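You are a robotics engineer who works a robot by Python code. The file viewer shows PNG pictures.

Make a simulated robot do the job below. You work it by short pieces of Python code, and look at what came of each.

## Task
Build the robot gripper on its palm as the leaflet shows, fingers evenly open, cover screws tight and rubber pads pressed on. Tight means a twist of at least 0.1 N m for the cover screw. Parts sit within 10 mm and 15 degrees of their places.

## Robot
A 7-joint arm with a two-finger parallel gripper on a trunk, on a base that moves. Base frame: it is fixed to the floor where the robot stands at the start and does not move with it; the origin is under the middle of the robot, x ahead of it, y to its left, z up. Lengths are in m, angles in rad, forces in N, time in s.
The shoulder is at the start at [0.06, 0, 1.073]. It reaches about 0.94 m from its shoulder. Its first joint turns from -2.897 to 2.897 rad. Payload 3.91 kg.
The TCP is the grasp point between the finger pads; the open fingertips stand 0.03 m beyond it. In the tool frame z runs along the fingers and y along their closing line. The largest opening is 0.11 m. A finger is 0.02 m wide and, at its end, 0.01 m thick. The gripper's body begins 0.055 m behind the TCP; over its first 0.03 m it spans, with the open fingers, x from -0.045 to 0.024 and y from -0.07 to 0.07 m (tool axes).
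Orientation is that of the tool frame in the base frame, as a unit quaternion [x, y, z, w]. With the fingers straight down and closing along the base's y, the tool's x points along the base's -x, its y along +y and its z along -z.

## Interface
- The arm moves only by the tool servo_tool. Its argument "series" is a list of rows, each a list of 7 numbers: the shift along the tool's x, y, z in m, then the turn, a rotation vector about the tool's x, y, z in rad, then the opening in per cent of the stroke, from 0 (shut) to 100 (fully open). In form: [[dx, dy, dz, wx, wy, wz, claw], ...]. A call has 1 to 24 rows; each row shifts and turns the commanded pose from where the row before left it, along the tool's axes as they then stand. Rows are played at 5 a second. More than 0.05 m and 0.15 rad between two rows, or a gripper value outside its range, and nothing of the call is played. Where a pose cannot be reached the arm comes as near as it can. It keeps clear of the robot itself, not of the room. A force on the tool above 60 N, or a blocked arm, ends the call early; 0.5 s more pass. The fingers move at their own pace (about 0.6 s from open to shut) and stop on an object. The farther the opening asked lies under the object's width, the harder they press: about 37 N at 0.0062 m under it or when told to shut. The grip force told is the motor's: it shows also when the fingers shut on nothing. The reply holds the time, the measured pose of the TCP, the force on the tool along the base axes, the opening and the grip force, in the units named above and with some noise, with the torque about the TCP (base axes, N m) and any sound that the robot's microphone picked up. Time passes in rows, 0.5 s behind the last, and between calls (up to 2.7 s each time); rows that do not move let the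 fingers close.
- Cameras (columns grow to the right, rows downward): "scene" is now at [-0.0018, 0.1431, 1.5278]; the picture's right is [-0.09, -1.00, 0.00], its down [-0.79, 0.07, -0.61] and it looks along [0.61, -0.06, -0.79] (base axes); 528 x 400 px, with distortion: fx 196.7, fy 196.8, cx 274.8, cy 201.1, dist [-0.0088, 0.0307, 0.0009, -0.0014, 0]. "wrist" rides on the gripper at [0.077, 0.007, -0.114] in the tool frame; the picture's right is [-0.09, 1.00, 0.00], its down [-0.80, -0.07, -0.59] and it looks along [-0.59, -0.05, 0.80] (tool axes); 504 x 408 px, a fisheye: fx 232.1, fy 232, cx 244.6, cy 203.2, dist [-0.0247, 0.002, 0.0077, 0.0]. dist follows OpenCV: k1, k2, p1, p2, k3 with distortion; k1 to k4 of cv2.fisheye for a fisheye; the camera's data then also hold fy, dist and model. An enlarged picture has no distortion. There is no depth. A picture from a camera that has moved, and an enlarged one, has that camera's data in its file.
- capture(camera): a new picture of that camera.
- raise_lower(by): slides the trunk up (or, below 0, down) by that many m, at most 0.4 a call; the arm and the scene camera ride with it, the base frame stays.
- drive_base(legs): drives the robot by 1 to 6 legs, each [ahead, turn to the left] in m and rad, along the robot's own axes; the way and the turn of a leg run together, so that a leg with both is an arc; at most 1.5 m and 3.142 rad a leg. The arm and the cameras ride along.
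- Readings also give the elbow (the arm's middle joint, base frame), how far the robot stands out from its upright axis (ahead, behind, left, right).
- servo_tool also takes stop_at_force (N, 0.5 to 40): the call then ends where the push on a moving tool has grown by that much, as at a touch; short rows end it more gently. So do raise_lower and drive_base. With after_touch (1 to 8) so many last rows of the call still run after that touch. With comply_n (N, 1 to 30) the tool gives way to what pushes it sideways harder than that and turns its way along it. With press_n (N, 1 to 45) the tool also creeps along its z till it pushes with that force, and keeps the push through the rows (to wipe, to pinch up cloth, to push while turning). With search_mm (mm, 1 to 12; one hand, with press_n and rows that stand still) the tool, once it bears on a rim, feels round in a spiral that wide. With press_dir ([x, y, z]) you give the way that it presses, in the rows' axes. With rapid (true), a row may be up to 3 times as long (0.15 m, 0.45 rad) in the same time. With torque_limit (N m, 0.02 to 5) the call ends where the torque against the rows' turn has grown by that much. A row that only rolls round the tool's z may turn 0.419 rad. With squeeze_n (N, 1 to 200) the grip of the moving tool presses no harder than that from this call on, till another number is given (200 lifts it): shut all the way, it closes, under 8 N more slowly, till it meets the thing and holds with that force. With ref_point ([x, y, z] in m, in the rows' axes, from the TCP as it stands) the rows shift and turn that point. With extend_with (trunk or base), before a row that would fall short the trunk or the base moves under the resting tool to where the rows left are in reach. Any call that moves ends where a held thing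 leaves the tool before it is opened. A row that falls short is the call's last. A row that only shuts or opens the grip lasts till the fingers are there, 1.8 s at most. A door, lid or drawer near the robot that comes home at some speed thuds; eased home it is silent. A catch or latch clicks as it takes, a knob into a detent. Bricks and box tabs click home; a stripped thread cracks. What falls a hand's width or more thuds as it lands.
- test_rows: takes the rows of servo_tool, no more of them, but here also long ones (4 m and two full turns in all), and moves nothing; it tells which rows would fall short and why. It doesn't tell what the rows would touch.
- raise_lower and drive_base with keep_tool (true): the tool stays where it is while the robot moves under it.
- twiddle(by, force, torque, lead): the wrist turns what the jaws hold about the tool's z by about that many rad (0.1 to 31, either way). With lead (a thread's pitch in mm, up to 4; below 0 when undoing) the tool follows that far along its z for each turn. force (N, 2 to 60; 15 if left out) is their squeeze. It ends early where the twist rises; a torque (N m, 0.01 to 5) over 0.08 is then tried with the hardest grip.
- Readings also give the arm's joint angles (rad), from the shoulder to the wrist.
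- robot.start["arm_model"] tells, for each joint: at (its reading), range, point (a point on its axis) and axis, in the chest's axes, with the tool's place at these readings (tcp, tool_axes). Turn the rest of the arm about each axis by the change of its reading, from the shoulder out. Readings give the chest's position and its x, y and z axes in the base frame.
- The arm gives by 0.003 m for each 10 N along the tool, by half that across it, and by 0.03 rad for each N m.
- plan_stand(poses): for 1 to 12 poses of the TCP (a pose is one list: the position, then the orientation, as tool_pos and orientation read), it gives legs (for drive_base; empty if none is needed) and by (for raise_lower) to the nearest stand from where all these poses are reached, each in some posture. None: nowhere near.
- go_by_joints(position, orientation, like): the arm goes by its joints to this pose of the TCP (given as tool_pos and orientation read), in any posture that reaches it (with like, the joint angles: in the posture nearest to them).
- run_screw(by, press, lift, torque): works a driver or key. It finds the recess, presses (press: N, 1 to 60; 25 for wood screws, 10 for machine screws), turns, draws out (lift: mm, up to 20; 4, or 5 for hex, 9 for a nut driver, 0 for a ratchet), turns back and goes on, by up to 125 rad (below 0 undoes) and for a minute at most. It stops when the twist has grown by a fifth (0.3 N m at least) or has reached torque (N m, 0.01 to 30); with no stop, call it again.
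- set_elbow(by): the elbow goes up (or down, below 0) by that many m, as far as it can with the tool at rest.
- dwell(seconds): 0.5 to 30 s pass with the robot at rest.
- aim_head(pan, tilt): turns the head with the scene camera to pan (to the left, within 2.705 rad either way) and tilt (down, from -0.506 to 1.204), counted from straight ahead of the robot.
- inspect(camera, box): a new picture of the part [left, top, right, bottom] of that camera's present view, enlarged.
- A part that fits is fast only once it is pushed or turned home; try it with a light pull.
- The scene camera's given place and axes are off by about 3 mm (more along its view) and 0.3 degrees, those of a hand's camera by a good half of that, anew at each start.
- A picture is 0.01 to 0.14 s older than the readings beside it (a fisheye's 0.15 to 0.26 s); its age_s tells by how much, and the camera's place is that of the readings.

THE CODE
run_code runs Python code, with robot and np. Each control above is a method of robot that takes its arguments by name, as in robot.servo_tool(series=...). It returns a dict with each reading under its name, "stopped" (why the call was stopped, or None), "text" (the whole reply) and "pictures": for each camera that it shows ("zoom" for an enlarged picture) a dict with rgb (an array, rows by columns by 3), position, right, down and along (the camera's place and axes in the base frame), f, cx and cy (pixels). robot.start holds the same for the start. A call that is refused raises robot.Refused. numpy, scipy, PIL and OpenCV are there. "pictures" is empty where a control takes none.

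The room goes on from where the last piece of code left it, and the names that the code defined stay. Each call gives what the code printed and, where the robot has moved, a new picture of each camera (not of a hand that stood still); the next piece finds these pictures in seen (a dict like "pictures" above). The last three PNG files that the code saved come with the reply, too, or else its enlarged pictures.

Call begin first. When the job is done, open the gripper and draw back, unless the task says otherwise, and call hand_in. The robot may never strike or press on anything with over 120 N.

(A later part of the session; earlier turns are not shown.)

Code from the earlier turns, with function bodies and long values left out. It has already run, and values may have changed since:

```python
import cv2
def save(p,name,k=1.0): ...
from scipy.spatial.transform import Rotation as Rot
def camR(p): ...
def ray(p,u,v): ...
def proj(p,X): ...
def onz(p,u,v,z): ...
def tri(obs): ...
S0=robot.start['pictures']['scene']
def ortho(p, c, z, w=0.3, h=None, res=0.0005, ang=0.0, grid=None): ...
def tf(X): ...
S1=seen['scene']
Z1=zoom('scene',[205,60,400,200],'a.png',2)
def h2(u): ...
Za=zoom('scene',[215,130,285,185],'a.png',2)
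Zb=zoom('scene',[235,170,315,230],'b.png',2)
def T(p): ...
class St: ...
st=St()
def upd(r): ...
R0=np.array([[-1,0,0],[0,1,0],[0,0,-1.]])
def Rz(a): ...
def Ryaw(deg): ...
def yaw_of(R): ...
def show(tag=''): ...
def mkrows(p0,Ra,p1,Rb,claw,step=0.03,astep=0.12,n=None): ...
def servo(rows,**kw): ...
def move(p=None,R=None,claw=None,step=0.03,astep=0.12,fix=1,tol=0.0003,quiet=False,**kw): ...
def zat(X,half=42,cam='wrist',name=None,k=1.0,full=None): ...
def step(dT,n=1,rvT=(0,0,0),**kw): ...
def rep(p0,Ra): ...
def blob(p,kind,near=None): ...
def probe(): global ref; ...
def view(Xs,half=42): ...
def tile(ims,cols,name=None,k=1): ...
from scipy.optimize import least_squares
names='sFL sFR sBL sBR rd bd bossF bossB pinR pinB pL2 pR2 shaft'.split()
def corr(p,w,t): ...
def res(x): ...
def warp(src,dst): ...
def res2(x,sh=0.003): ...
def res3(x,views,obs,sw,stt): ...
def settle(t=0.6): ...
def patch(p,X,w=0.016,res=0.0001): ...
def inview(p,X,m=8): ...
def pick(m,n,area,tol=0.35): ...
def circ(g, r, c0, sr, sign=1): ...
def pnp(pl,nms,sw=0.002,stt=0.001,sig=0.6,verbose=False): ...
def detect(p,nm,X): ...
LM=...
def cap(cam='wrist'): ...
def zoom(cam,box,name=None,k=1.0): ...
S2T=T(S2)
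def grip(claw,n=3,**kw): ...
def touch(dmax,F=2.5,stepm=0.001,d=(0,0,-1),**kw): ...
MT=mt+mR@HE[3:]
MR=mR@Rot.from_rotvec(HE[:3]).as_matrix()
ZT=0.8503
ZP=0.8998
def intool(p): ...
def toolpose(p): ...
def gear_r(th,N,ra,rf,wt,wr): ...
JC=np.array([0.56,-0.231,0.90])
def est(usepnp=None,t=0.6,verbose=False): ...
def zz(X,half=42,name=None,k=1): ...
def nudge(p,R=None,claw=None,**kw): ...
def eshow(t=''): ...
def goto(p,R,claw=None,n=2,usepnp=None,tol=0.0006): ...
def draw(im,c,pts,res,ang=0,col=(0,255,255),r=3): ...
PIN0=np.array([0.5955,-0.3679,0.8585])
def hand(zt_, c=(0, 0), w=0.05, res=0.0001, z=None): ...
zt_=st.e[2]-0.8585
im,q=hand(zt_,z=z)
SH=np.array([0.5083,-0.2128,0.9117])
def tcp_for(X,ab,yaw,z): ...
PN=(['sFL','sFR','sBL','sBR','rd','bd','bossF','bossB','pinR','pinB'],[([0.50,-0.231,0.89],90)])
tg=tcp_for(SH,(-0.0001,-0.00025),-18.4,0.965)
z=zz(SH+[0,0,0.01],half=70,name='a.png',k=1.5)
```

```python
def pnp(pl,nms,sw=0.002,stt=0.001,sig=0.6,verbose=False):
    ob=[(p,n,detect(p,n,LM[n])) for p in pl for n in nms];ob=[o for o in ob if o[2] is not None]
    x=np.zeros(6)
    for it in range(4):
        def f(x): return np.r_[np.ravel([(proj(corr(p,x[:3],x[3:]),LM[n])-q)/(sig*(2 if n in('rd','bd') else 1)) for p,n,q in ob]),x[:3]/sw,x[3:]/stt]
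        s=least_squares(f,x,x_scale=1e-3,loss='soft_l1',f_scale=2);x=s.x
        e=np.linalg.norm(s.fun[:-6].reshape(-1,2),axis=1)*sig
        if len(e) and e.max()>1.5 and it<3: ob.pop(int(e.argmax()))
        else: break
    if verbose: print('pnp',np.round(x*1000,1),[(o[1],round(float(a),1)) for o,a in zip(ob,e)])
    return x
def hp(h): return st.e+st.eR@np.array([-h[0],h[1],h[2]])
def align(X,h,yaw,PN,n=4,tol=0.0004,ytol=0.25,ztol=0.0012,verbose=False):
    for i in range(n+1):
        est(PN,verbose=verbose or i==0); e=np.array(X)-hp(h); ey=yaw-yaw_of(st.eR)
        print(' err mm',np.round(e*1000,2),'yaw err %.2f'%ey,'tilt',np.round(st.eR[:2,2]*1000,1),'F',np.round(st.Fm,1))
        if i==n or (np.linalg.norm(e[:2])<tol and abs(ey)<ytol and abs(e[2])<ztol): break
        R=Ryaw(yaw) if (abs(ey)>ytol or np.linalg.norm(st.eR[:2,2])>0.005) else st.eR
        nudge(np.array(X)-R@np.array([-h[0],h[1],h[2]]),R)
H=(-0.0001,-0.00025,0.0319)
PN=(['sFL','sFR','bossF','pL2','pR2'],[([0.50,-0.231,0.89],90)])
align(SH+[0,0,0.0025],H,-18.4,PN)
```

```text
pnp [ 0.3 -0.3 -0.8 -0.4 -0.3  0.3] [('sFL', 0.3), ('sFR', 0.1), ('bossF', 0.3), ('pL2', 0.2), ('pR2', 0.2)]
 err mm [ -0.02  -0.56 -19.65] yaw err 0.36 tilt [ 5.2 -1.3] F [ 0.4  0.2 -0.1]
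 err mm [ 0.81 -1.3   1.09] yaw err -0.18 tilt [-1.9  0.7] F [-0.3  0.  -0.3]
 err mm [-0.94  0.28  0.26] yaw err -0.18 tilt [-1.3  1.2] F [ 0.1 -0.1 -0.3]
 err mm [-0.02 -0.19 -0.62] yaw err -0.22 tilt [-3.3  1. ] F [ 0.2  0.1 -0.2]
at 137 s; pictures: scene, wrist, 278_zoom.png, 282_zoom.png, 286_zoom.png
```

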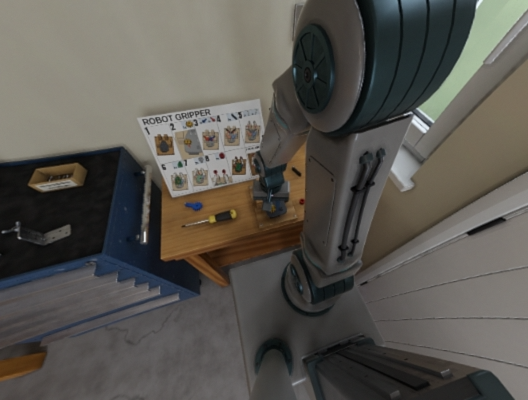

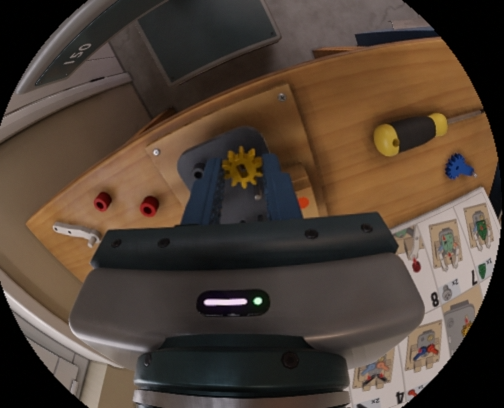

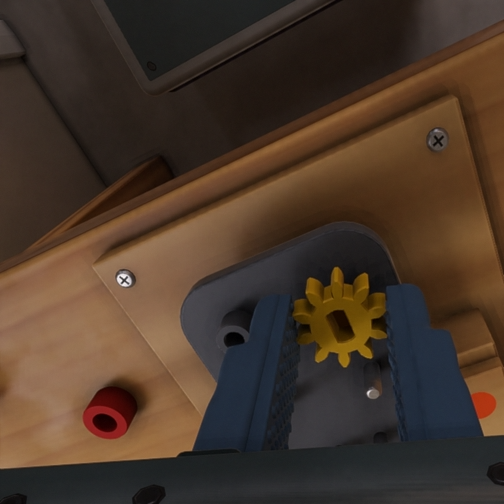

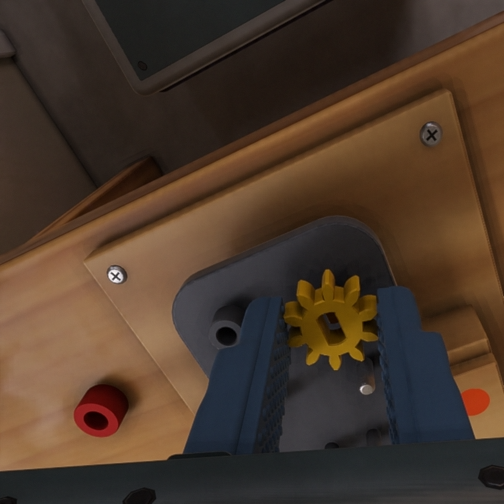

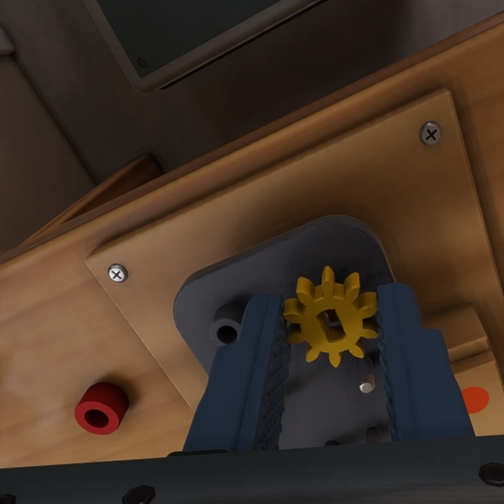

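```python
r=touch(0.018,F=4,stepm=0.0008);print(r['stopped']);est(PN);eshow();print('bottom',hp(H)*1000)
z=zz(hp(H),half=42,name='a.png')
```

```text
stopped in row 21: the force on the tool changed by as much as was asked; the commanded pose now lies on the row's line, as far along as the tool got
 est [ 509.5 -212.8  931.4] yaw -18.23 tilt [-2.7  1.4] F [ 0.  -0.1  0.5] M [-0.02  0.    0.01] open 0.0269 ff 35.2
bottom [ 509.2183 -212.925   899.5273]
at 142 s; pictures: scene, wrist, a.png
```

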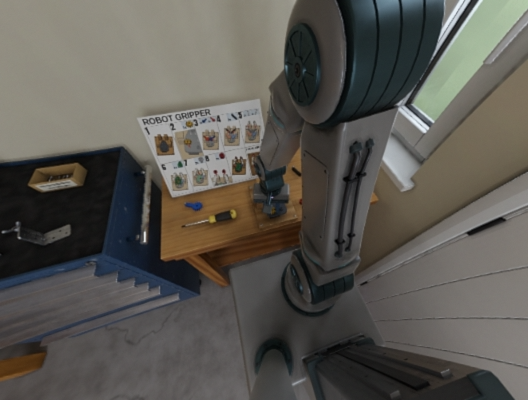

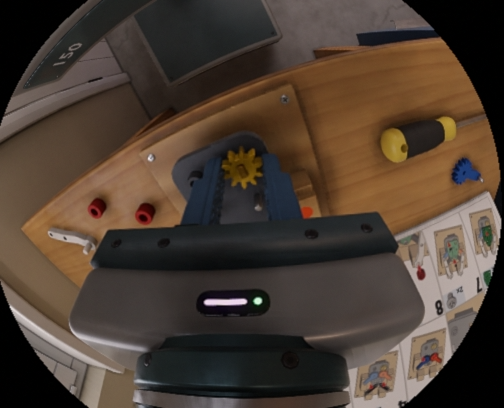

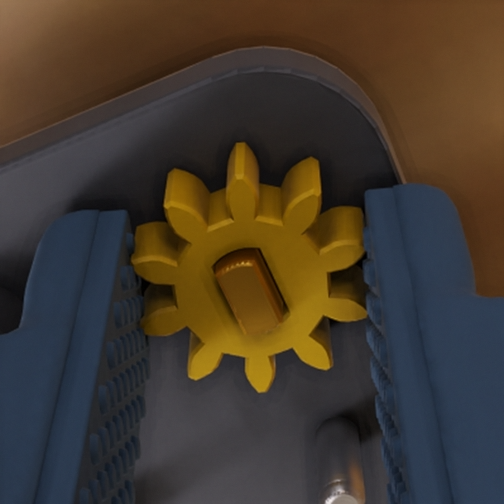

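```python
grip(30,n=3);show();step([0,0,0.06],n=4)
goto([0.575,-0.231,0.985],0,n=0,usepnp=(names[:12],[(JC,100)]))
z=zz(SH,half=42);a=ortho(z,SH,0.908,w=0.05,res=0.0001)
move([0.76,-0.47,0.98],0,fix=0,quiet=True);est();
RED0=np.array([0.79,-0.485,0.8585]);za=zz(RED0);zb1=zz([0.815,-0.36,0.858],half=50);zb2=zz([0.875,-0.425,0.858])
move([0.83,-0.45,0.97],0,fix=0,quiet=True);est();eshow();print(st.q)
zb=zz(RED0);zw1=zz([0.815,-0.36,0.858],half=60);zk2=zz([0.875,-0.425,0.858])
tile([a,ortho(zb,RED0,0.8585,w=0.1,res=0.0002),ortho(zw1,[0.815,-0.36],0.8585,w=0.125,res=0.00025),ortho(zk2,[0.875,-0.425],0.8585,w=0.1,res=0.0002)],2,'a.png');
```

```text
p [ 0.5097 -0.2134  0.9309] yaw -18.25 zax [-0.0008 -0.0018 -1.    ] F [ 0.4 -0.6  0.1] M [-0.03 -0.01 -0.01] open 0.033 ff 0.1 stop None
 est [ 576.4 -229.8  986.4] yaw 0.06 tilt [-7.7  1.4] F [-0.2 -0.1  0.1] M [-0.    0.01  0.01] open 0.033 ff 0.0
 est [ 829.9 -450.6  972.1] yaw -0.47 tilt [ 5.8 -1.2] F [-0.   0.1  0.3] M [-0.01 -0.01 -0.02] open 0.033 ff 0.1
[0.325, 0.803, -0.021, 1.265, 0.017, 1.066, -0.333]
at 151 s; pictures: scene, wrist, a.png
```

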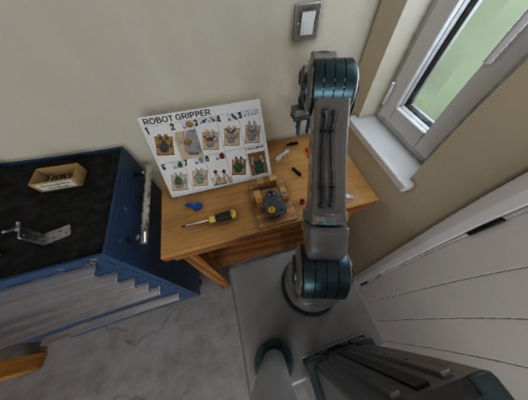

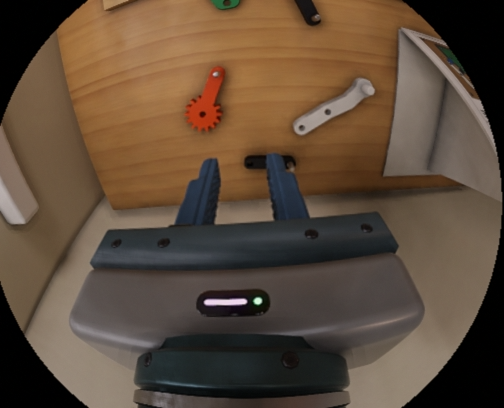

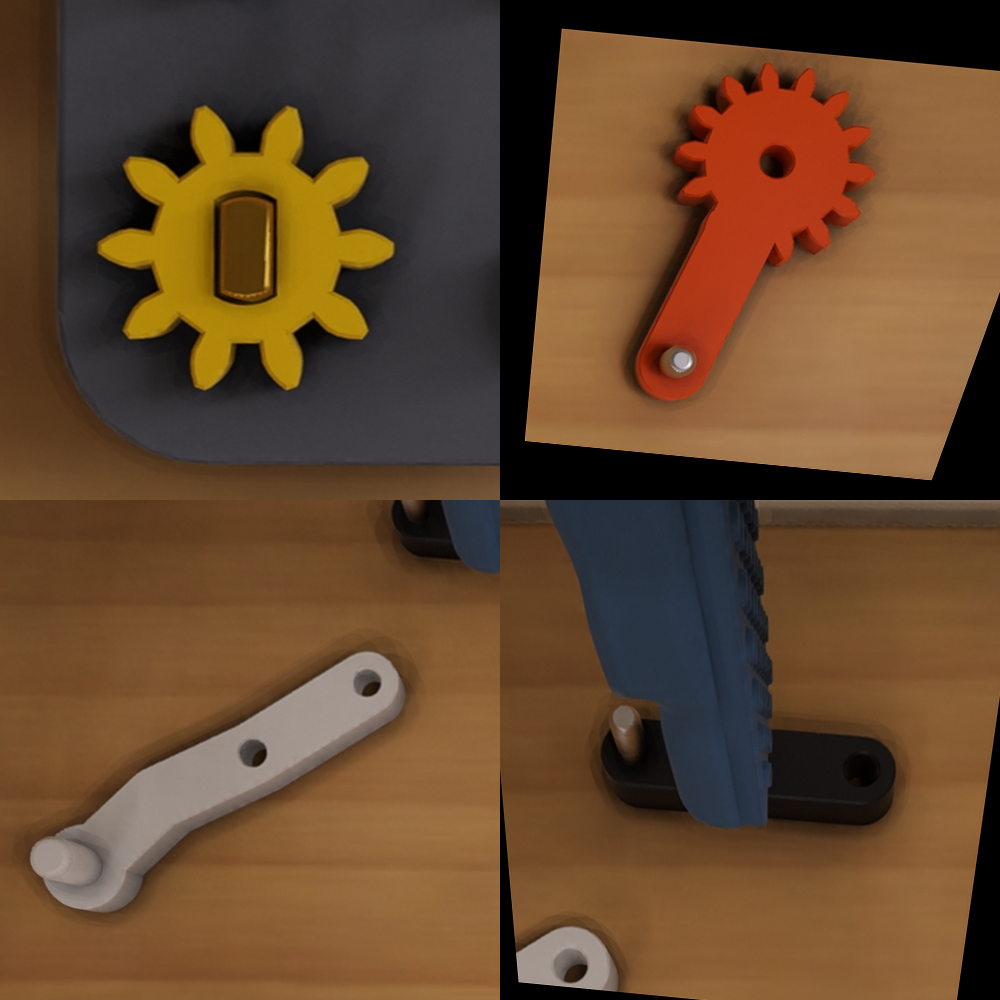

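```python
def gearfit(z,c,zt_,col,N=14,ra=0.020,ang0=None):
    res=0.0001;im=ortho(z,c,zt_,w=0.056,res=res);a=im.astype(float);S=a.sum(2)+10
    f=(a[...,0]-a[...,1])/S if col=='red' else (a[...,2]-a[...,0])/S
    return im,f
def holefit(z,c,zt_,r=0.0034,sr=0.003,sign=-1,res=0.0001,ch=None):
    X=np.array([c[0],c[1],zt_]);im,back=patch(z,X,2*(r+sr)+0.004,res);n=im.shape[0]
    g=im.mean(2) if ch is None else im[...,ch].astype(float)
    cc,sc=circ(np.log(g+15)*50,r/res,(n/2,n/2),sr/res,sign);return back(cc),sc
for r_ in (0.0032,0.0034,0.0036): print(holefit(zb,[0.8078,-0.4904],0.8585,r_,ch=0),holefit(za,[0.8078,-0.4904],0.8585,r_,ch=0))
hr=holefit(zb,[0.8078,-0.4904],0.8585,ch=0)[0]
save(ortho(zb,hr+0.018*np.array([np.cos(2.66),np.sin(2.66),0]),0.8585,w=0.05,h=0.085,res=0.0001,ang=np.radians(152.3)),'a.png')
tg=hr+0.033*np.array([np.cos(2.658),np.sin(2.658),0]);tg[2]=0.882
rows=mkrows(st.p,st.R,[tg[0],tg[1],0.95],Ryaw(152.3),25,astep=0.15)+[[0,0,0.034,0,0,0,25]]*2
print(robot.test_rows(series=rows)['text'])
```

```text
(array([ 0.8078, -0.4901,  0.8585]), np.float64(2.285986787326257)) (array([ 0.8076, -0.4898,  0.8585]), np.float64(2.142133100480798))
(array([ 0.8077, -0.4904,  0.8585]), np.float64(2.1821144956275935)) (array([ 0.8076, -0.4899,  0.8585]), np.float64(2.0139514298972214))
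(array([ 0.808 , -0.4905,  0.8585]), np.float64(1.9254567598868104)) (array([ 0.808 , -0.4899,  0.8585]), np.float64(1.7630262315535936))
every row is in reach
at 151 s; pictures: scene, wrist, a.png
```

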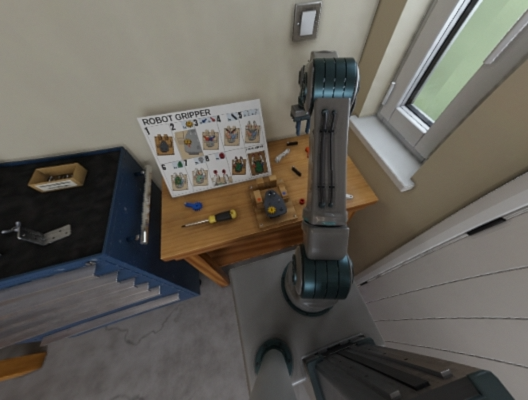

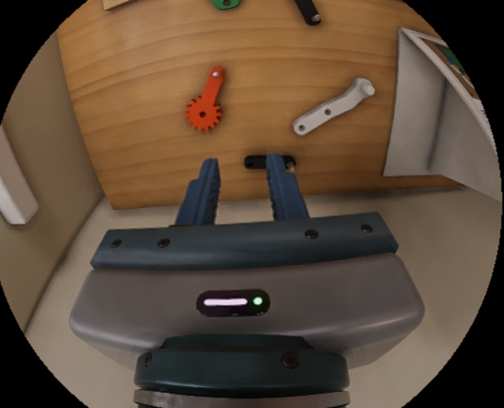

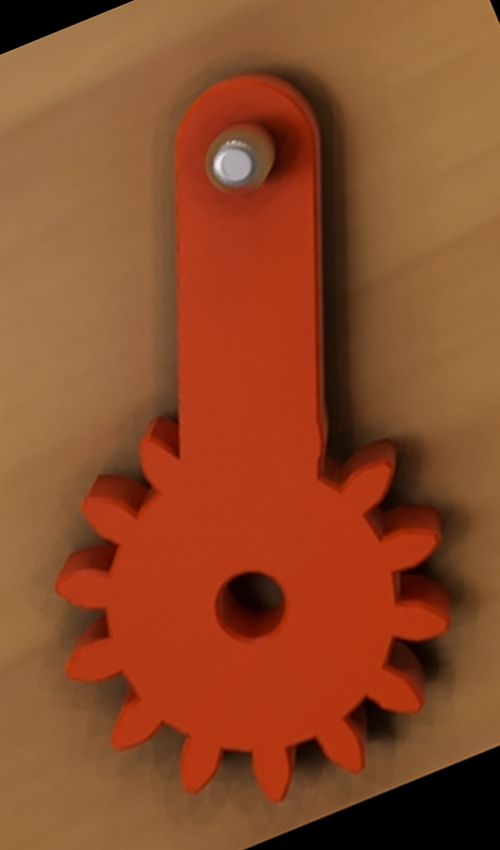

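```python
def u2(deg): return np.array([np.cos(np.radians(deg)),np.sin(np.radians(deg)),0])
tg=np.array([0.8077,-0.4902,0.96])+0.031*u2(152.5)
move(tg,152.5,claw=23,fix=0)
goto([tg[0],tg[1],0.90],152.5,n=1);print(st.q)
def look(zplane,a0=0.0,w=0.05,h=0.09,res=0.00012,half=50,name='a.png',marks=()):
    y=np.radians(yaw_of(st.eR));c=st.e+a0*u2(np.degrees(y));c[2]=zplane
    z=zz(c,half=half);im=draw(ortho(z,c,zplane,w=w,h=h,res=res,ang=y),c,[st.e]+list(marks),res,y)
    if name: save(im,name)
    return z,im
z,im=look(0.8585,-0.015)
h=holefit(z,[0.8077,-0.4902],0.8585,ch=0);print(h,st.eR.T@(h[0]-st.e))
```

```text
move p [ 0.7826 -0.4751  0.9563] yaw 152.90 zax [-0.0015  0.0055 -1.    ] F [ 0.4 -0.   0.6] M [-0.01  0.01  0.01] open 0.0246 ff 0.1 stop None
 est [ 778.9 -476.9  899.9] yaw 152.61 tilt [ 1.7 -3.6] F [0.  0.1 0. ] M [ 0.01  0.01 -0.01] open 0.0246 ff 0.2
[0.747, 0.878, 0.543, 1.487, -0.527, 0.92, -2.7]
(array([ 0.8058, -0.4901,  0.8585]), np.float64(2.1194694975217976)) [ 0.0299 -0.0008  0.0415]
at 158 s; pictures: scene, wrist, a.png
```

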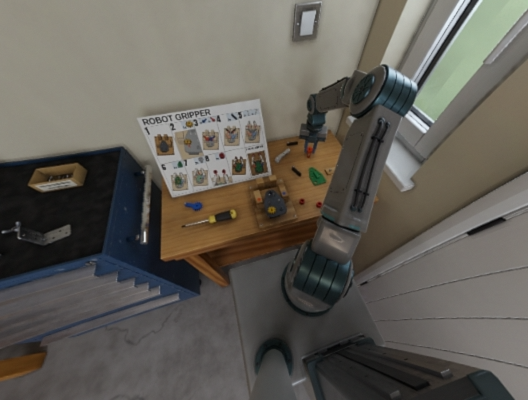

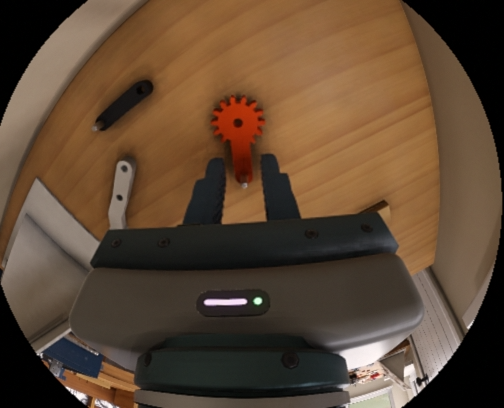

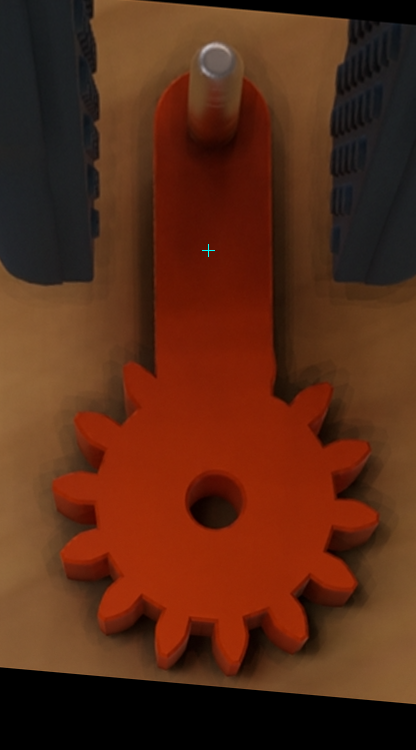

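```python
def down_and_grip(xy,yaw,zt=0.8818,sq=15):
    nudge([xy[0],xy[1],zt+0.004],yaw);est();nudge([xy[0],xy[1],zt],st.eR);est();eshow('down')
    grip(0,n=1,squeeze_n=sq);grip(0,n=3,squeeze_n=200);est();eshow('held')
tg=h[0]+0.0305*u2(152.5)
down_and_grip(tg,152.5)
zt_=st.e[2]-0.8585;zb_=st.e[2]-ZT
z,im=look(0.8585,-0.015)
h=holefit(z,h[0],0.8585,ch=0);print(h,st.eR.T@(h[0]-st.e),zt_,zb_)
```

```text
down est [ 780.2 -475.6  882.9] yaw 152.68 tilt [ 3.4 -3.6] F [ 0.3 -0.4 -0.1] M [0.01 0.01 0.  ] open 0.0246 ff 0.0
held est [ 780.3 -475.6  882.7] yaw 152.68 tilt [ 3.3 -4. ] F [-0.2  0.3  0.3] M [-0.02 -0.02  0.05] open 0.0129 ff 36.7
(array([ 0.8075, -0.4899,  0.8585]), np.float64(2.085664679020668)) [0.0306 0.0001 0.0244] 0.024237037079157808 0.032437037079157904
at 163 s; pictures: scene, wrist, a.png
```

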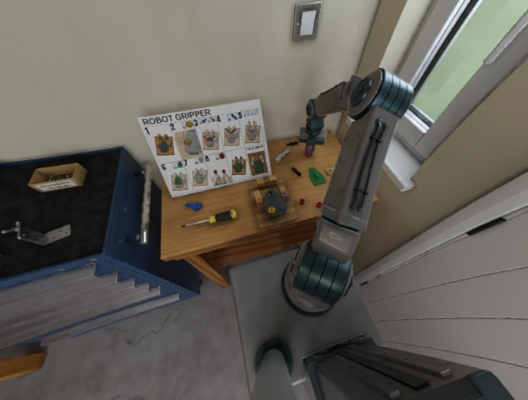

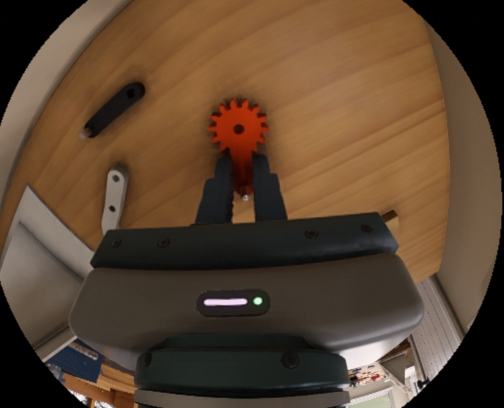

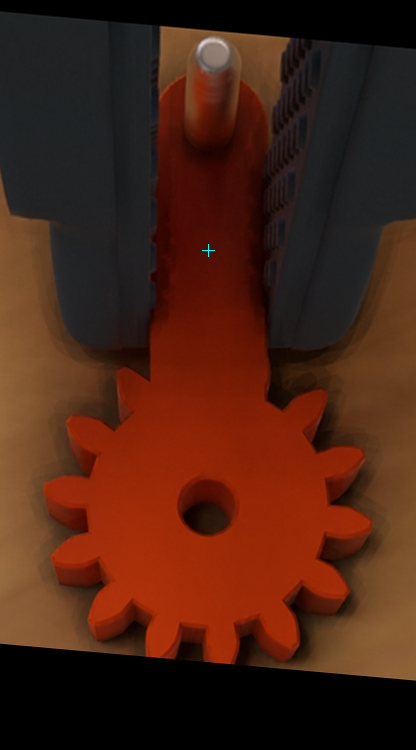

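```python
def phase(z,c,zt_,col,N=14,rr=(0.0165,0.019),excl=None):
    th=np.radians(np.arange(0,360,0.5));rs=np.linspace(*rr,6)
    X=np.array([[c[0]+r*np.cos(t),c[1]+r*np.sin(t),zt_] for r in rs for t in th]);q=proj(z,X).astype(np.float32).reshape(6,-1,2)
    a=cv2.remap(np.asarray(z['rgb'],np.uint8),q[...,0],q[...,1],cv2.INTER_LINEAR).astype(float)
    f={'red':a[...,0]-2*a[...,1],'blue':a[...,2]-a[...,0],'yel':a[...,1]-2*a[...,2]}[col]; f=f.mean(0)
    w=np.ones_like(th)
    if excl is not None: w=(np.abs((np.degrees(th)-excl+180)%360-180)>51.4)*1.0
    f=f-(f*w).sum()/w.sum()
    return np.degrees(np.angle((f*w*np.exp(1j*N*th)).sum()))/N
print('phase in near-vertical view rel. arm',(phase(zb,hr,0.8585,'red',excl=152.5)-152.6)%25.714,'in hand',(phase(z,h[0],0.8585,'red',excl=152.5)-yaw_of(st.eR))%25.714)
H=(-0.0306,0.0001,0.0325)
move(st.p+[0,0,0.10],fix=0,quiet=True)
YR=44.0
tg=tcp_for(LM['pinR'],H,YR,0.985)
move([0.66,-0.33,0.99],90,fix=0,quiet=True);move(tg,YR,fix=0,quiet=True)
PN=(['sFL','sFR','bossF','bossB','pinB','pR2','bd'],[([0.52,-0.235,0.89],100)])
align(LM['pinR']+[0,0,0.02],H,YR,PN,n=1)
z,im=look(hp(H)[2]+0.008,-0.03,w=0.08,h=0.09,res=0.00015,half=60,marks=[hp(H)]);print(st.q)
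h=holefit(z,hp(H),hp(H)[2]+0.0082,ch=0);print(h,st.eR.T@(h[0]-st.e))
```

```text
phase in near-vertical view rel. arm 7.047390978554006 in hand 6.698524356649386
pnp [-0.2 -0.9 -0.4 -2.2  1.1  0.1] [('sFL', 0.2), ('sFR', 0.3), ('bossF', 0.3), ('bossB', 0.2), ('bd', 0.1)]
 err mm [  0.26  -2.19 -19.99] yaw err -0.10 tilt [7.1 5.1] F [-0.1 -0.2 -0.2]
 err mm [-0.86  0.19  0.77] yaw err -0.12 tilt [-2.5 -0.6] F [ 0.4  0.1 -0. ]
[0.199, 0.185, 0.391, 2.375, -0.124, 0.6, -0.476]
(array([ 0.5392, -0.2135,  0.943 ]), np.float64(2.2275070430177903)) [ 0.0308 -0.0002  0.0243]
at 170 s; pictures: scene, wrist, a.png
```

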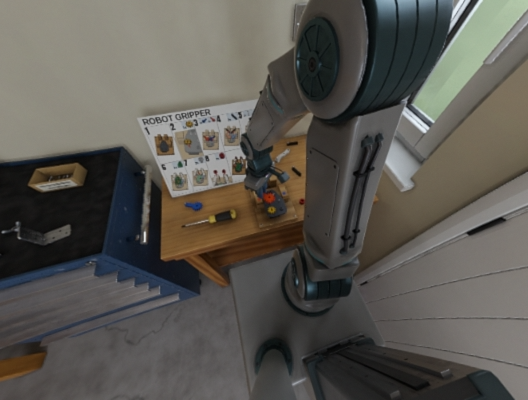

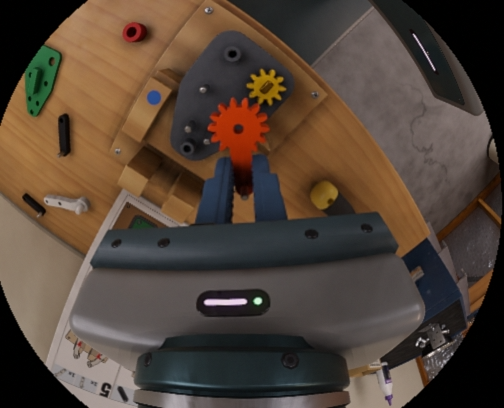

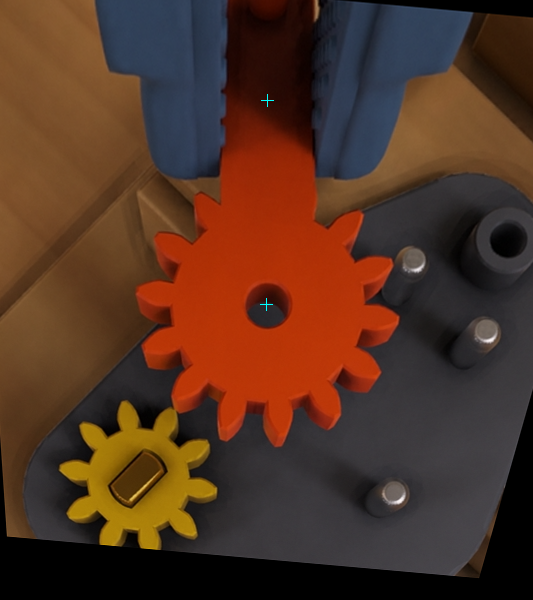

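```python
H=(-0.0307,-0.0001,0.0325);YR=44.3
align(LM['pinR']+[0,0,0.002],H,YR,PN,n=4,tol=0.0005)
r=touch(0.021,F=4,stepm=0.0008);print(r['stopped']);est(PN);eshow();print('bottom',hp(H)*1000)
z,im=look(hp(H)[2]+0.008,-0.03,w=0.08,h=0.09,res=0.00015,half=60,marks=[hp(H)])
```

```text
pnp [-0.  -0.5 -0.7 -0.7  0.9  1. ] [('sFL', 0.3), ('sFR', 0.5), ('bossF', 0.8), ('bossB', 0.1), ('pinB', 0.5), ('pR2', 0.4), ('bd', 0.1)]
 err mm [ -1.02   0.36 -17.2 ] yaw err 0.18 tilt [-2.2 -0.6] F [-0.1  0.1 -0.1]
 err mm [ 0.13 -0.01  0.46] yaw err 0.16 tilt [-2.5 -1.3] F [-0.4 -0.1 -0.4]
stopped in row 13: the force on the tool changed by as much as was asked; the commanded pose now lies on the row's line, as far along as the tool got
 est [ 560.5 -191.2  940.2] yaw 44.22 tilt [-2.  -4.3] F [ 3.8  1.5 -0.6] M [ 0.03 -0.12  0.02] open 0.0129 ff 36.8
bottom [ 538.518  -212.7983  907.8315]
at 176 s; pictures: scene, wrist, a.png
```

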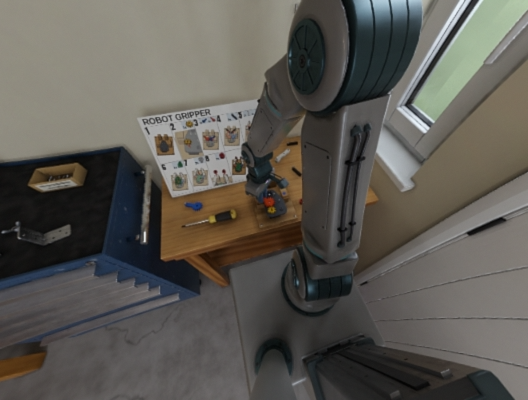

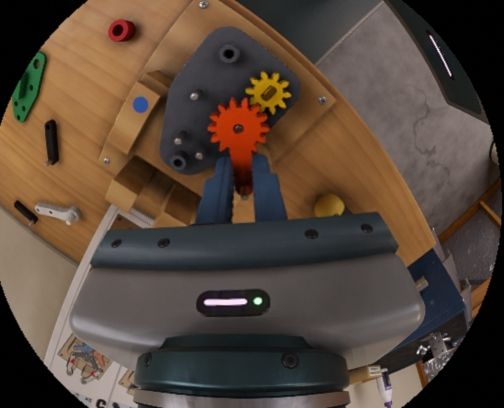

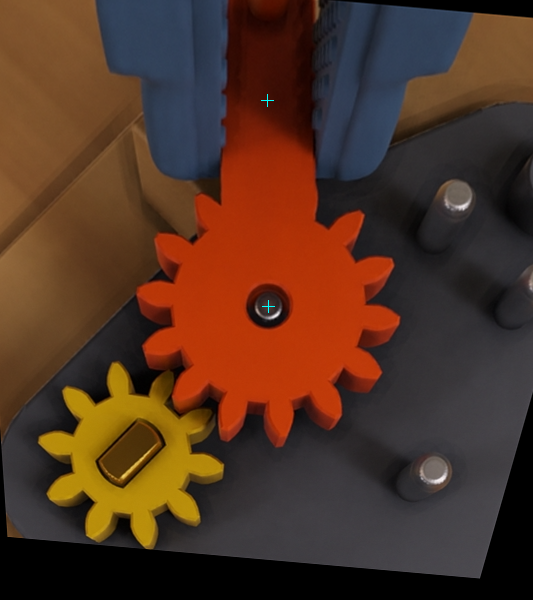

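```python
def relax(n=2,k=0.00015):
    for i in range(n):
        settle(); F=st.Fm
        if np.linalg.norm(F[:2])<1.2: break
        step([F[0]*k,F[1]*k,0])
    settle()
def lower(zgoal,H,F=4,tries=5,stepm=0.0008,PNx=None):
    for i in range(tries):
        d=hp(H)[2]-zgoal+0.002
        r=touch(d,F=F,stepm=stepm);est(PNx);print('  stop' if r['stopped'] else '  free',np.round(hp(H)*1000,1),'F',np.round(st.Fm,1),'M',np.round(st.M,2))
        if hp(H)[2]<zgoal+0.0009: return True
        if np.linalg.norm(st.Fm[:2])>1.2: relax();est(PNx)
        elif i>0: return False
    return False
relax();est(PN);eshow()
print(lower(ZP,H,PNx=PN))
z,im=look(hp(H)[2]+0.008,-0.03,w=0.08,h=0.09,res=0.00015,half=60,marks=[hp(H)])
```

```text
est [ 560.3 -191.1  940.5] yaw 44.05 tilt [-1.9 -4.9] F [2.8 0.1 0.1] M [ 0.01 -0.06  0.08] open 0.0129 ff 37.0
  stop [ 538.5 -212.4  900.5] F [ 0.  -0.3  0.4] M [0.04 0.01 0.04]
True
at 182 s; pictures: scene, wrist, a.png
```

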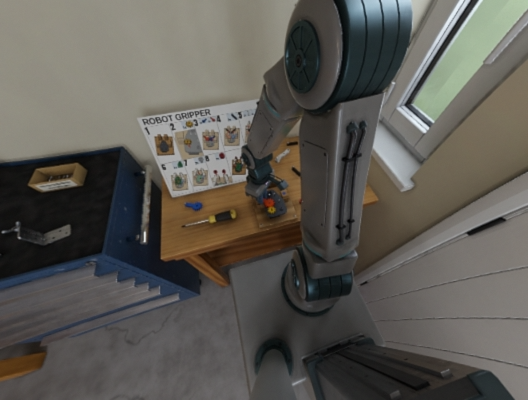

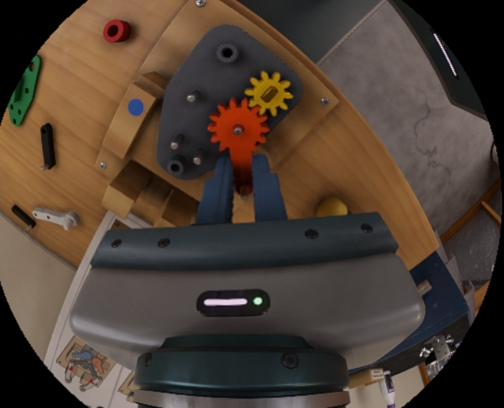

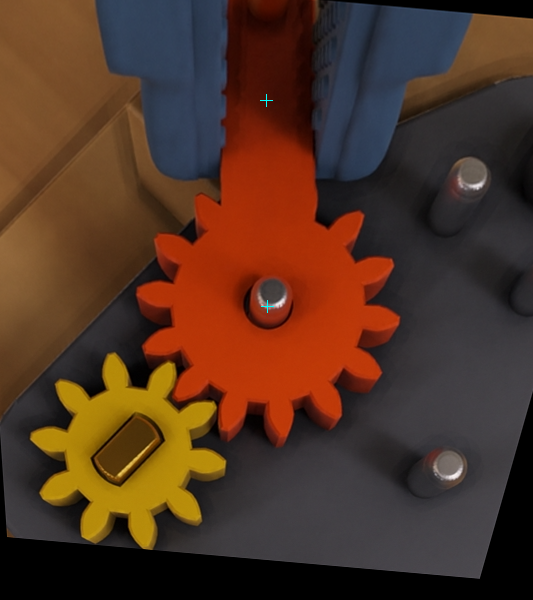

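```python
grip(19,n=3);step([0,0,0.07],n=4)
wt=intool(st.full)
for (u,v) in [(70,320),(425,315),(92,262),(397,250),(136,385),(348,385)]:
    o,d=ray(wt,u,v);print((u,v),np.round((o+d*(0.024-o[0])/d[0])*1000),np.round((o+d*(0.0-o[0])/d[0])*1000))
S1T=T(S1);S0T=T(S0);Z1T=T(Z1)
print('TL',tri([(Z1T,79/2,95/2),(S0T,135.5,135.5),(S2T,137,117.5)]))
print('TR',tri([(Z1T,554/2,94/2),(S0T,238,103),(S2T,260,99)]))
print('BL',tri([(Z1T,114/2,449/2),(S0T,178.5,207),(S2T,172,198)]))
print('BR',tri([(Z1T,536/2,445/2),(T(Za),838/2,652/2),(T(Zb),482/2,68/2)]))
move([0.60,0.0,1.0],20,fix=0,quiet=True);move([0.62,0.05,0.98],20,fix=0);est()
BL0=np.array([0.632,0.068,0.8585]);zbl=zz(BL0,half=50);zd=zz([0.555,0.0,0.865],half=100)
save(ortho(zbl,BL0,0.8585,w=0.1,res=0.0002),'a.png');save(ortho(zd,[0.555,0.0],0.866,w=0.25,h=0.1,res=0.0003),'b.png')
```

```text
(70, 320) [  24.  -50. -100.] [  0. -77. -92.]
(425, 315) [  24.   51. -102.] [  0.  70. -95.]
(92, 262) [ 24. -52. -76.] [  0. -80. -57.]
(397, 250) [ 24.  52. -78.] [  0.  72. -60.]
(136, 385) [  24.  -22. -114.] [   0.  -35. -112.]
(348, 385) [  24.   25. -114.] [   0.   33. -112.]
TL (array([0.8577, 0.1459, 1.1182]), array([0.0021, 0.0013, 0.0011]))
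TR (array([ 0.8601, -0.2716,  1.1139]), array([0.0008, 0.0004, 0.001 ]))
BL (array([0.7081, 0.15  , 0.8582]), array([0.0008, 0.0006, 0.0007]))
BR (array([ 0.7069, -0.2687,  0.8591]), array([0.0017, 0.0012, 0.0005]))
move p [0.6208 0.0498 0.9805] yaw 20.05 zax [ 0.0034 -0.0064 -1.    ] F [0.7 0.7 0.2] M [0.01 0.01 0.  ] open 0.0206 ff 0.1 stop None
at 188 s; pictures: scene, wrist, a.png, b.png
```

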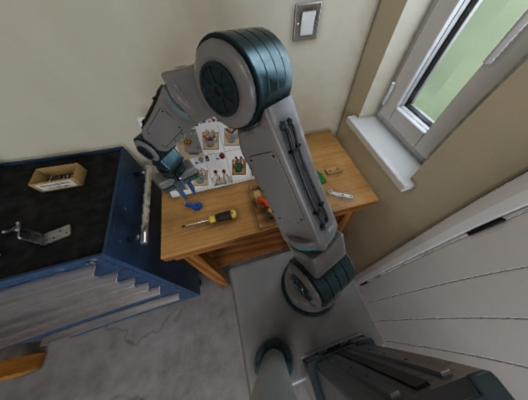

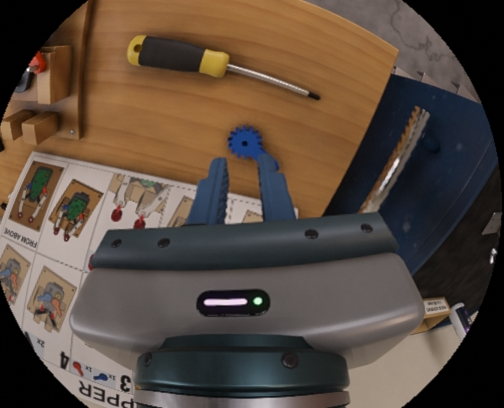

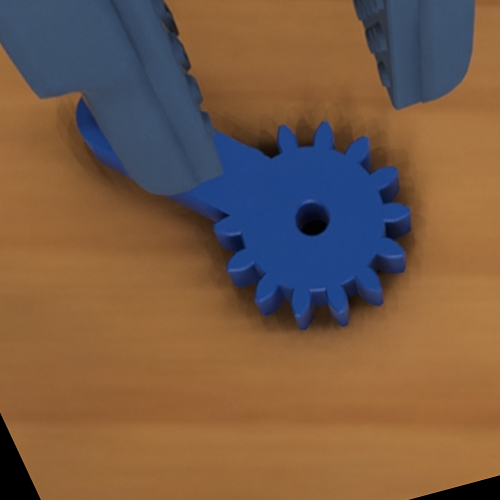

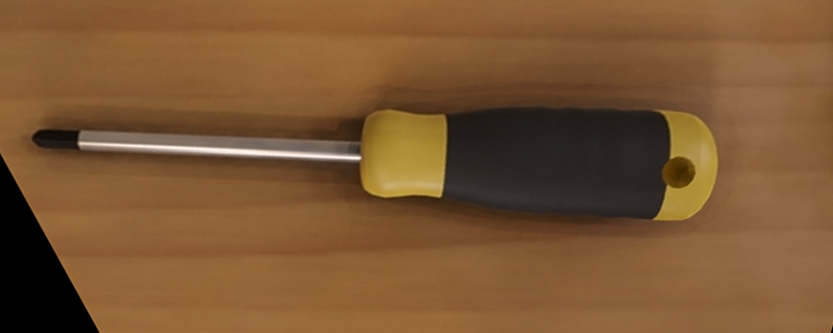

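```python
DRV_zoom0=zd
hb=holefit(zbl,[0.6384,0.0556],0.8585,ch=2)[0];print(hb)
tg=hb+0.0305*u2(63);move([tg[0],tg[1],0.96],63,claw=23,fix=0,quiet=True)
goto([tg[0],tg[1],0.905],63,n=1)
z,im=look(0.8585,-0.015)
h=holefit(z,hb,0.8585,ch=2);print(h,st.eR.T@(h[0]-st.e))
```

```text
[0.6383 0.0556 0.8585]
 est [652.2  82.3 904.7] yaw 62.93 tilt [-1.5 -1.5] F [-0.4 -0.1  0. ] M [ 0.   -0.01  0.03] open 0.0257 ff 0.0
(array([0.6383, 0.0563, 0.8585]), np.float64(2.559142094525765)) [0.0294 0.0005 0.0463]
at 192 s; pictures: scene, wrist, a.png
```

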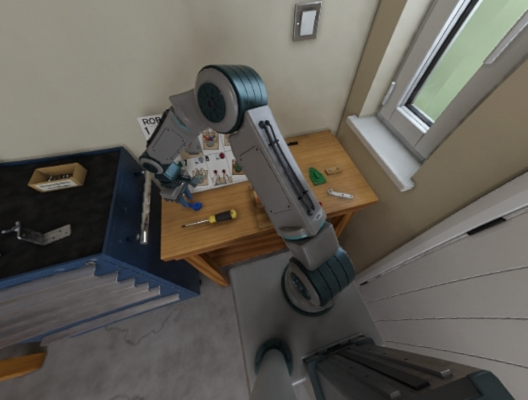

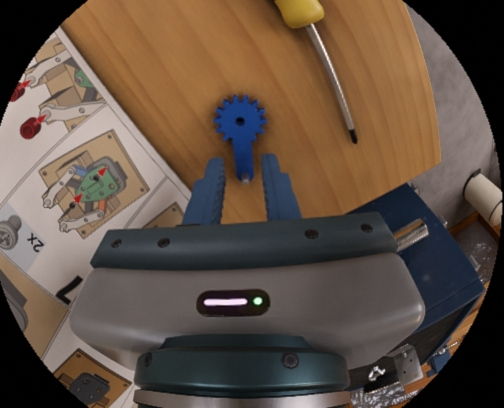

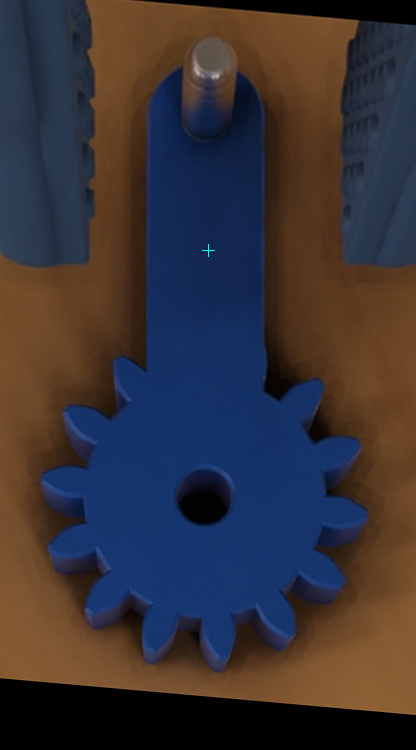

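```python
down_and_grip(h[0]+0.0305*u2(62.8),62.8)
z,im=look(0.8585,-0.015,name=None)
h=holefit(z,h[0],0.8585,ch=2);t=st.eR.T@(h[0]-st.e);H=(-t[0],t[1],st.e[2]-ZT);ph=(phase(z,h[0],0.8585,'blue',excl=63)-yaw_of(st.eR))%25.714;print(H,ph)
move(st.p+[0,0,0.11],fix=0,quiet=True)
YB=89.6-ph-5*25.714;print(YB)
tg=tcp_for(LM['pinB'],H,YB,0.99)
move([0.60,-0.10,1.0],10,fix=0,quiet=True);move(tg,YB,fix=0,quiet=True)
PN=(['sFL','sFR','bossF','bossB','pL2','pR2','sBL'],[([0.52,-0.228,0.89],105)])
align(LM['pinB']+[0,0,0.02],H,YB,PN,n=1)
z,im=look(0.908,-0.045,w=0.10,h=0.10,res=0.00015,half=70,marks=[hp(H)]);print(st.q)
h=holefit(z,hp(H),hp(H)[2]+0.0082,ch=2);print(h,st.eR.T@(h[0]-st.e))
print('red phase',(phase(z,LM['pinR'],0.908,'red',excl=45)+90.4+12.857)%25.714-0)
```

```text
down est [651.5  84.2 881.2] yaw 62.96 tilt [ 0.3 -1.8] F [ 0.2 -0.  -0. ] M [ 0.02 -0.02  0.  ] open 0.0257 ff 0.0
held est [651.7  84.1 881.2] yaw 62.92 tilt [1.4 5.2] F [0.1 0.1 0.5] M [-0.05  0.02  0.  ] open 0.013 ff 36.4
(np.float64(-0.030803141313675435), np.float64(-0.00018246662138984916), np.float64(0.030927101568993254)) 6.369543542996794
-45.33954354299679
pnp [ 0.6 -0.4  1.   1.  -0.7 -0.3] [('sFL', 0.1), ('sFR', 0.2), ('bossF', 0.2), ('bossB', 0.2), ('pL2', 0.2), ('pR2', 0.3), ('sBL', 0.4)]
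 err mm [ -0.73  -0.48 -28.9 ] yaw err -0.23 tilt [ 1.4 -0.4] F [ 0.2 -0.1 -0.4]
 err mm [ 1.31 -0.02  1.79] yaw err -0.23 tilt [ 1.5 -0.6] F [0.1 0.3 0.1]
[0.159, 0.162, 0.091, 2.398, -0.028, 0.579, 0.747]
(array([ 0.5366, -0.2479,  0.9422]), np.float64(1.9753625214024666)) [ 0.031  -0.0002  0.0227]
red phase 25.1862648981178
at 204 s; pictures: scene, wrist, a.png
```

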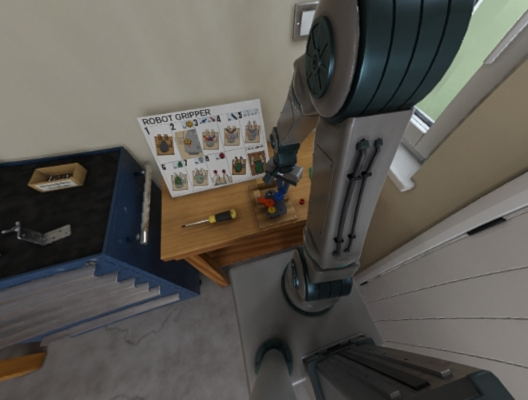

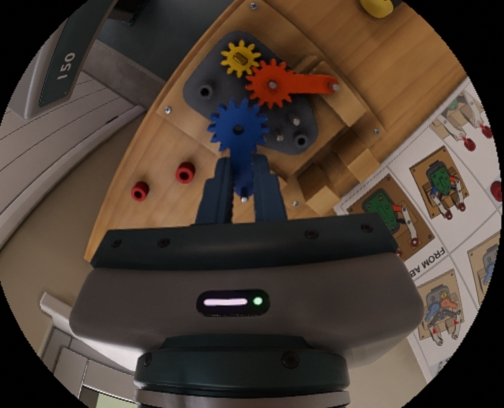

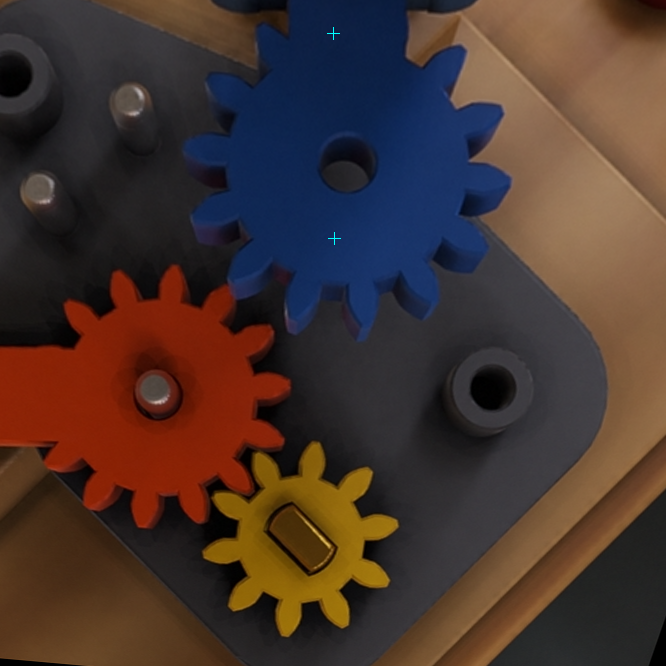

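```python
YB=-45.0;H=(-0.0309,-0.0002,0.0309)
align(LM['pinB']+[0,0,0.002],H,YB,PN,n=4,tol=0.0005)
print(lower(ZP,H,PNx=PN))
z,im=look(0.908,-0.04,w=0.10,h=0.10,res=0.00015,half=70,marks=[hp(H)])
```

```text
pnp [ 0.4  0.2 -0.3  0.3 -0.1 -0.7] [('sFL', 0.3), ('sFR', 0.1), ('bossF', 0.1), ('bossB', 0.2), ('pL2', 0.1), ('pR2', 0.5)]
 err mm [  1.27  -0.07 -16.18] yaw err 0.10 tilt [ 1.7 -0.6] F [ 0.2 -0.1 -0.3]
 err mm [ 0.37 -0.85  0.78] yaw err 0.11 tilt [ 2.2 -1.4] F [ 0.1 -0.1 -0.1]
 err mm [-0.49  0.4   0.04] yaw err 0.11 tilt [ 2.  -0.5] F [ 0.2 -0.   0. ]
 err mm [0.36 0.01 1.41] yaw err 0.10 tilt [-0.9 -0.6] F [-0.5  0.2 -0.6]
 err mm [ 0.02 -1.   -0.59] yaw err 0.12 tilt [-0.6 -1.1] F [ 0.2  0.1 -0.1]
  free [ 538.5 -248.1  899.5] F [ 0.4 -4.   3. ] M [-0.    0.07  0.09]
True
at 216 s; pictures: scene, wrist, a.png
```

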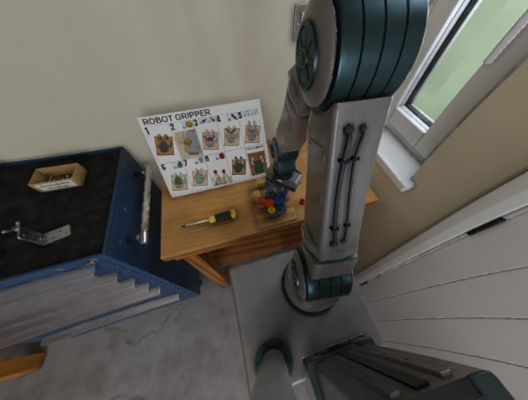

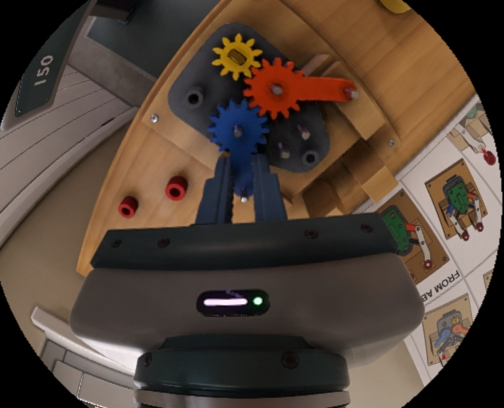

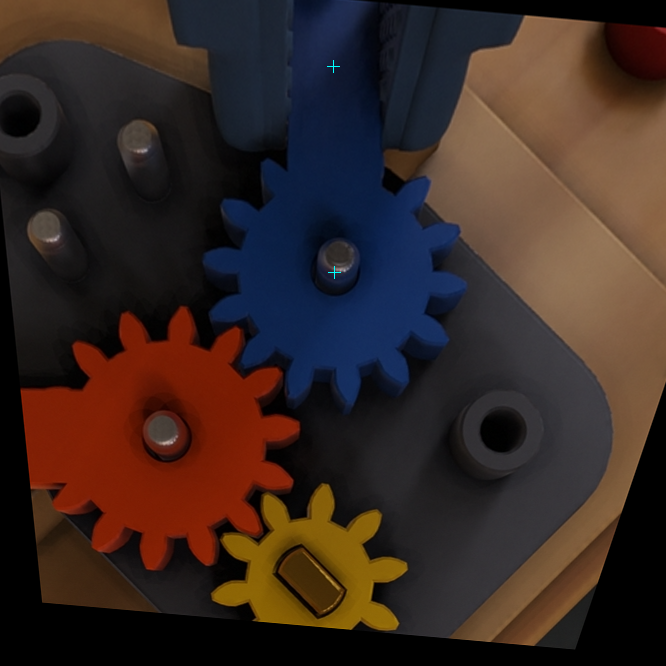

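```python
relax();show();grip(19,n=3);step([0,0,0.07],n=4)
print('switch',tri([(S0T,261,39),(S1T,356.5,16),(S2T,306,21)]))
print('corner',tri([(T(zz) if False else S0T,297,124),(S2T,337,128)]))
move([0.70,-0.385,0.97],22,claw=23,fix=0,quiet=True);est()
K1=np.array([0.6748,-0.3897,0.8585]);z=zz(K1+0.02*u2(22));save(ortho(z,K1+0.02*u2(22),0.8585,w=0.04,h=0.08,res=0.00015,ang=np.radians(22.4)),'a.png',1)
zs=zat([0.90,-0.43,0.86],half=45,cam='scene',name='b.png',k=1.5)
```

```text
p [ 0.5599 -0.2704  0.9306] yaw -45.01 zax [-0.0016  0.0012 -1.    ] F [ 1.  -0.4  2.5] M [ 0.03  0.09 -0.03] open 0.013 ff 37.0 stop None
switch (array([ 0.9389, -0.4602,  1.2922]), array([0.0012, 0.0002, 0.0013]))
corner (array([ 0.953 , -0.7229,  0.8159]), array([0.0073, 0.0073]))
at 224 s; pictures: scene, wrist, a.png, b.png
```

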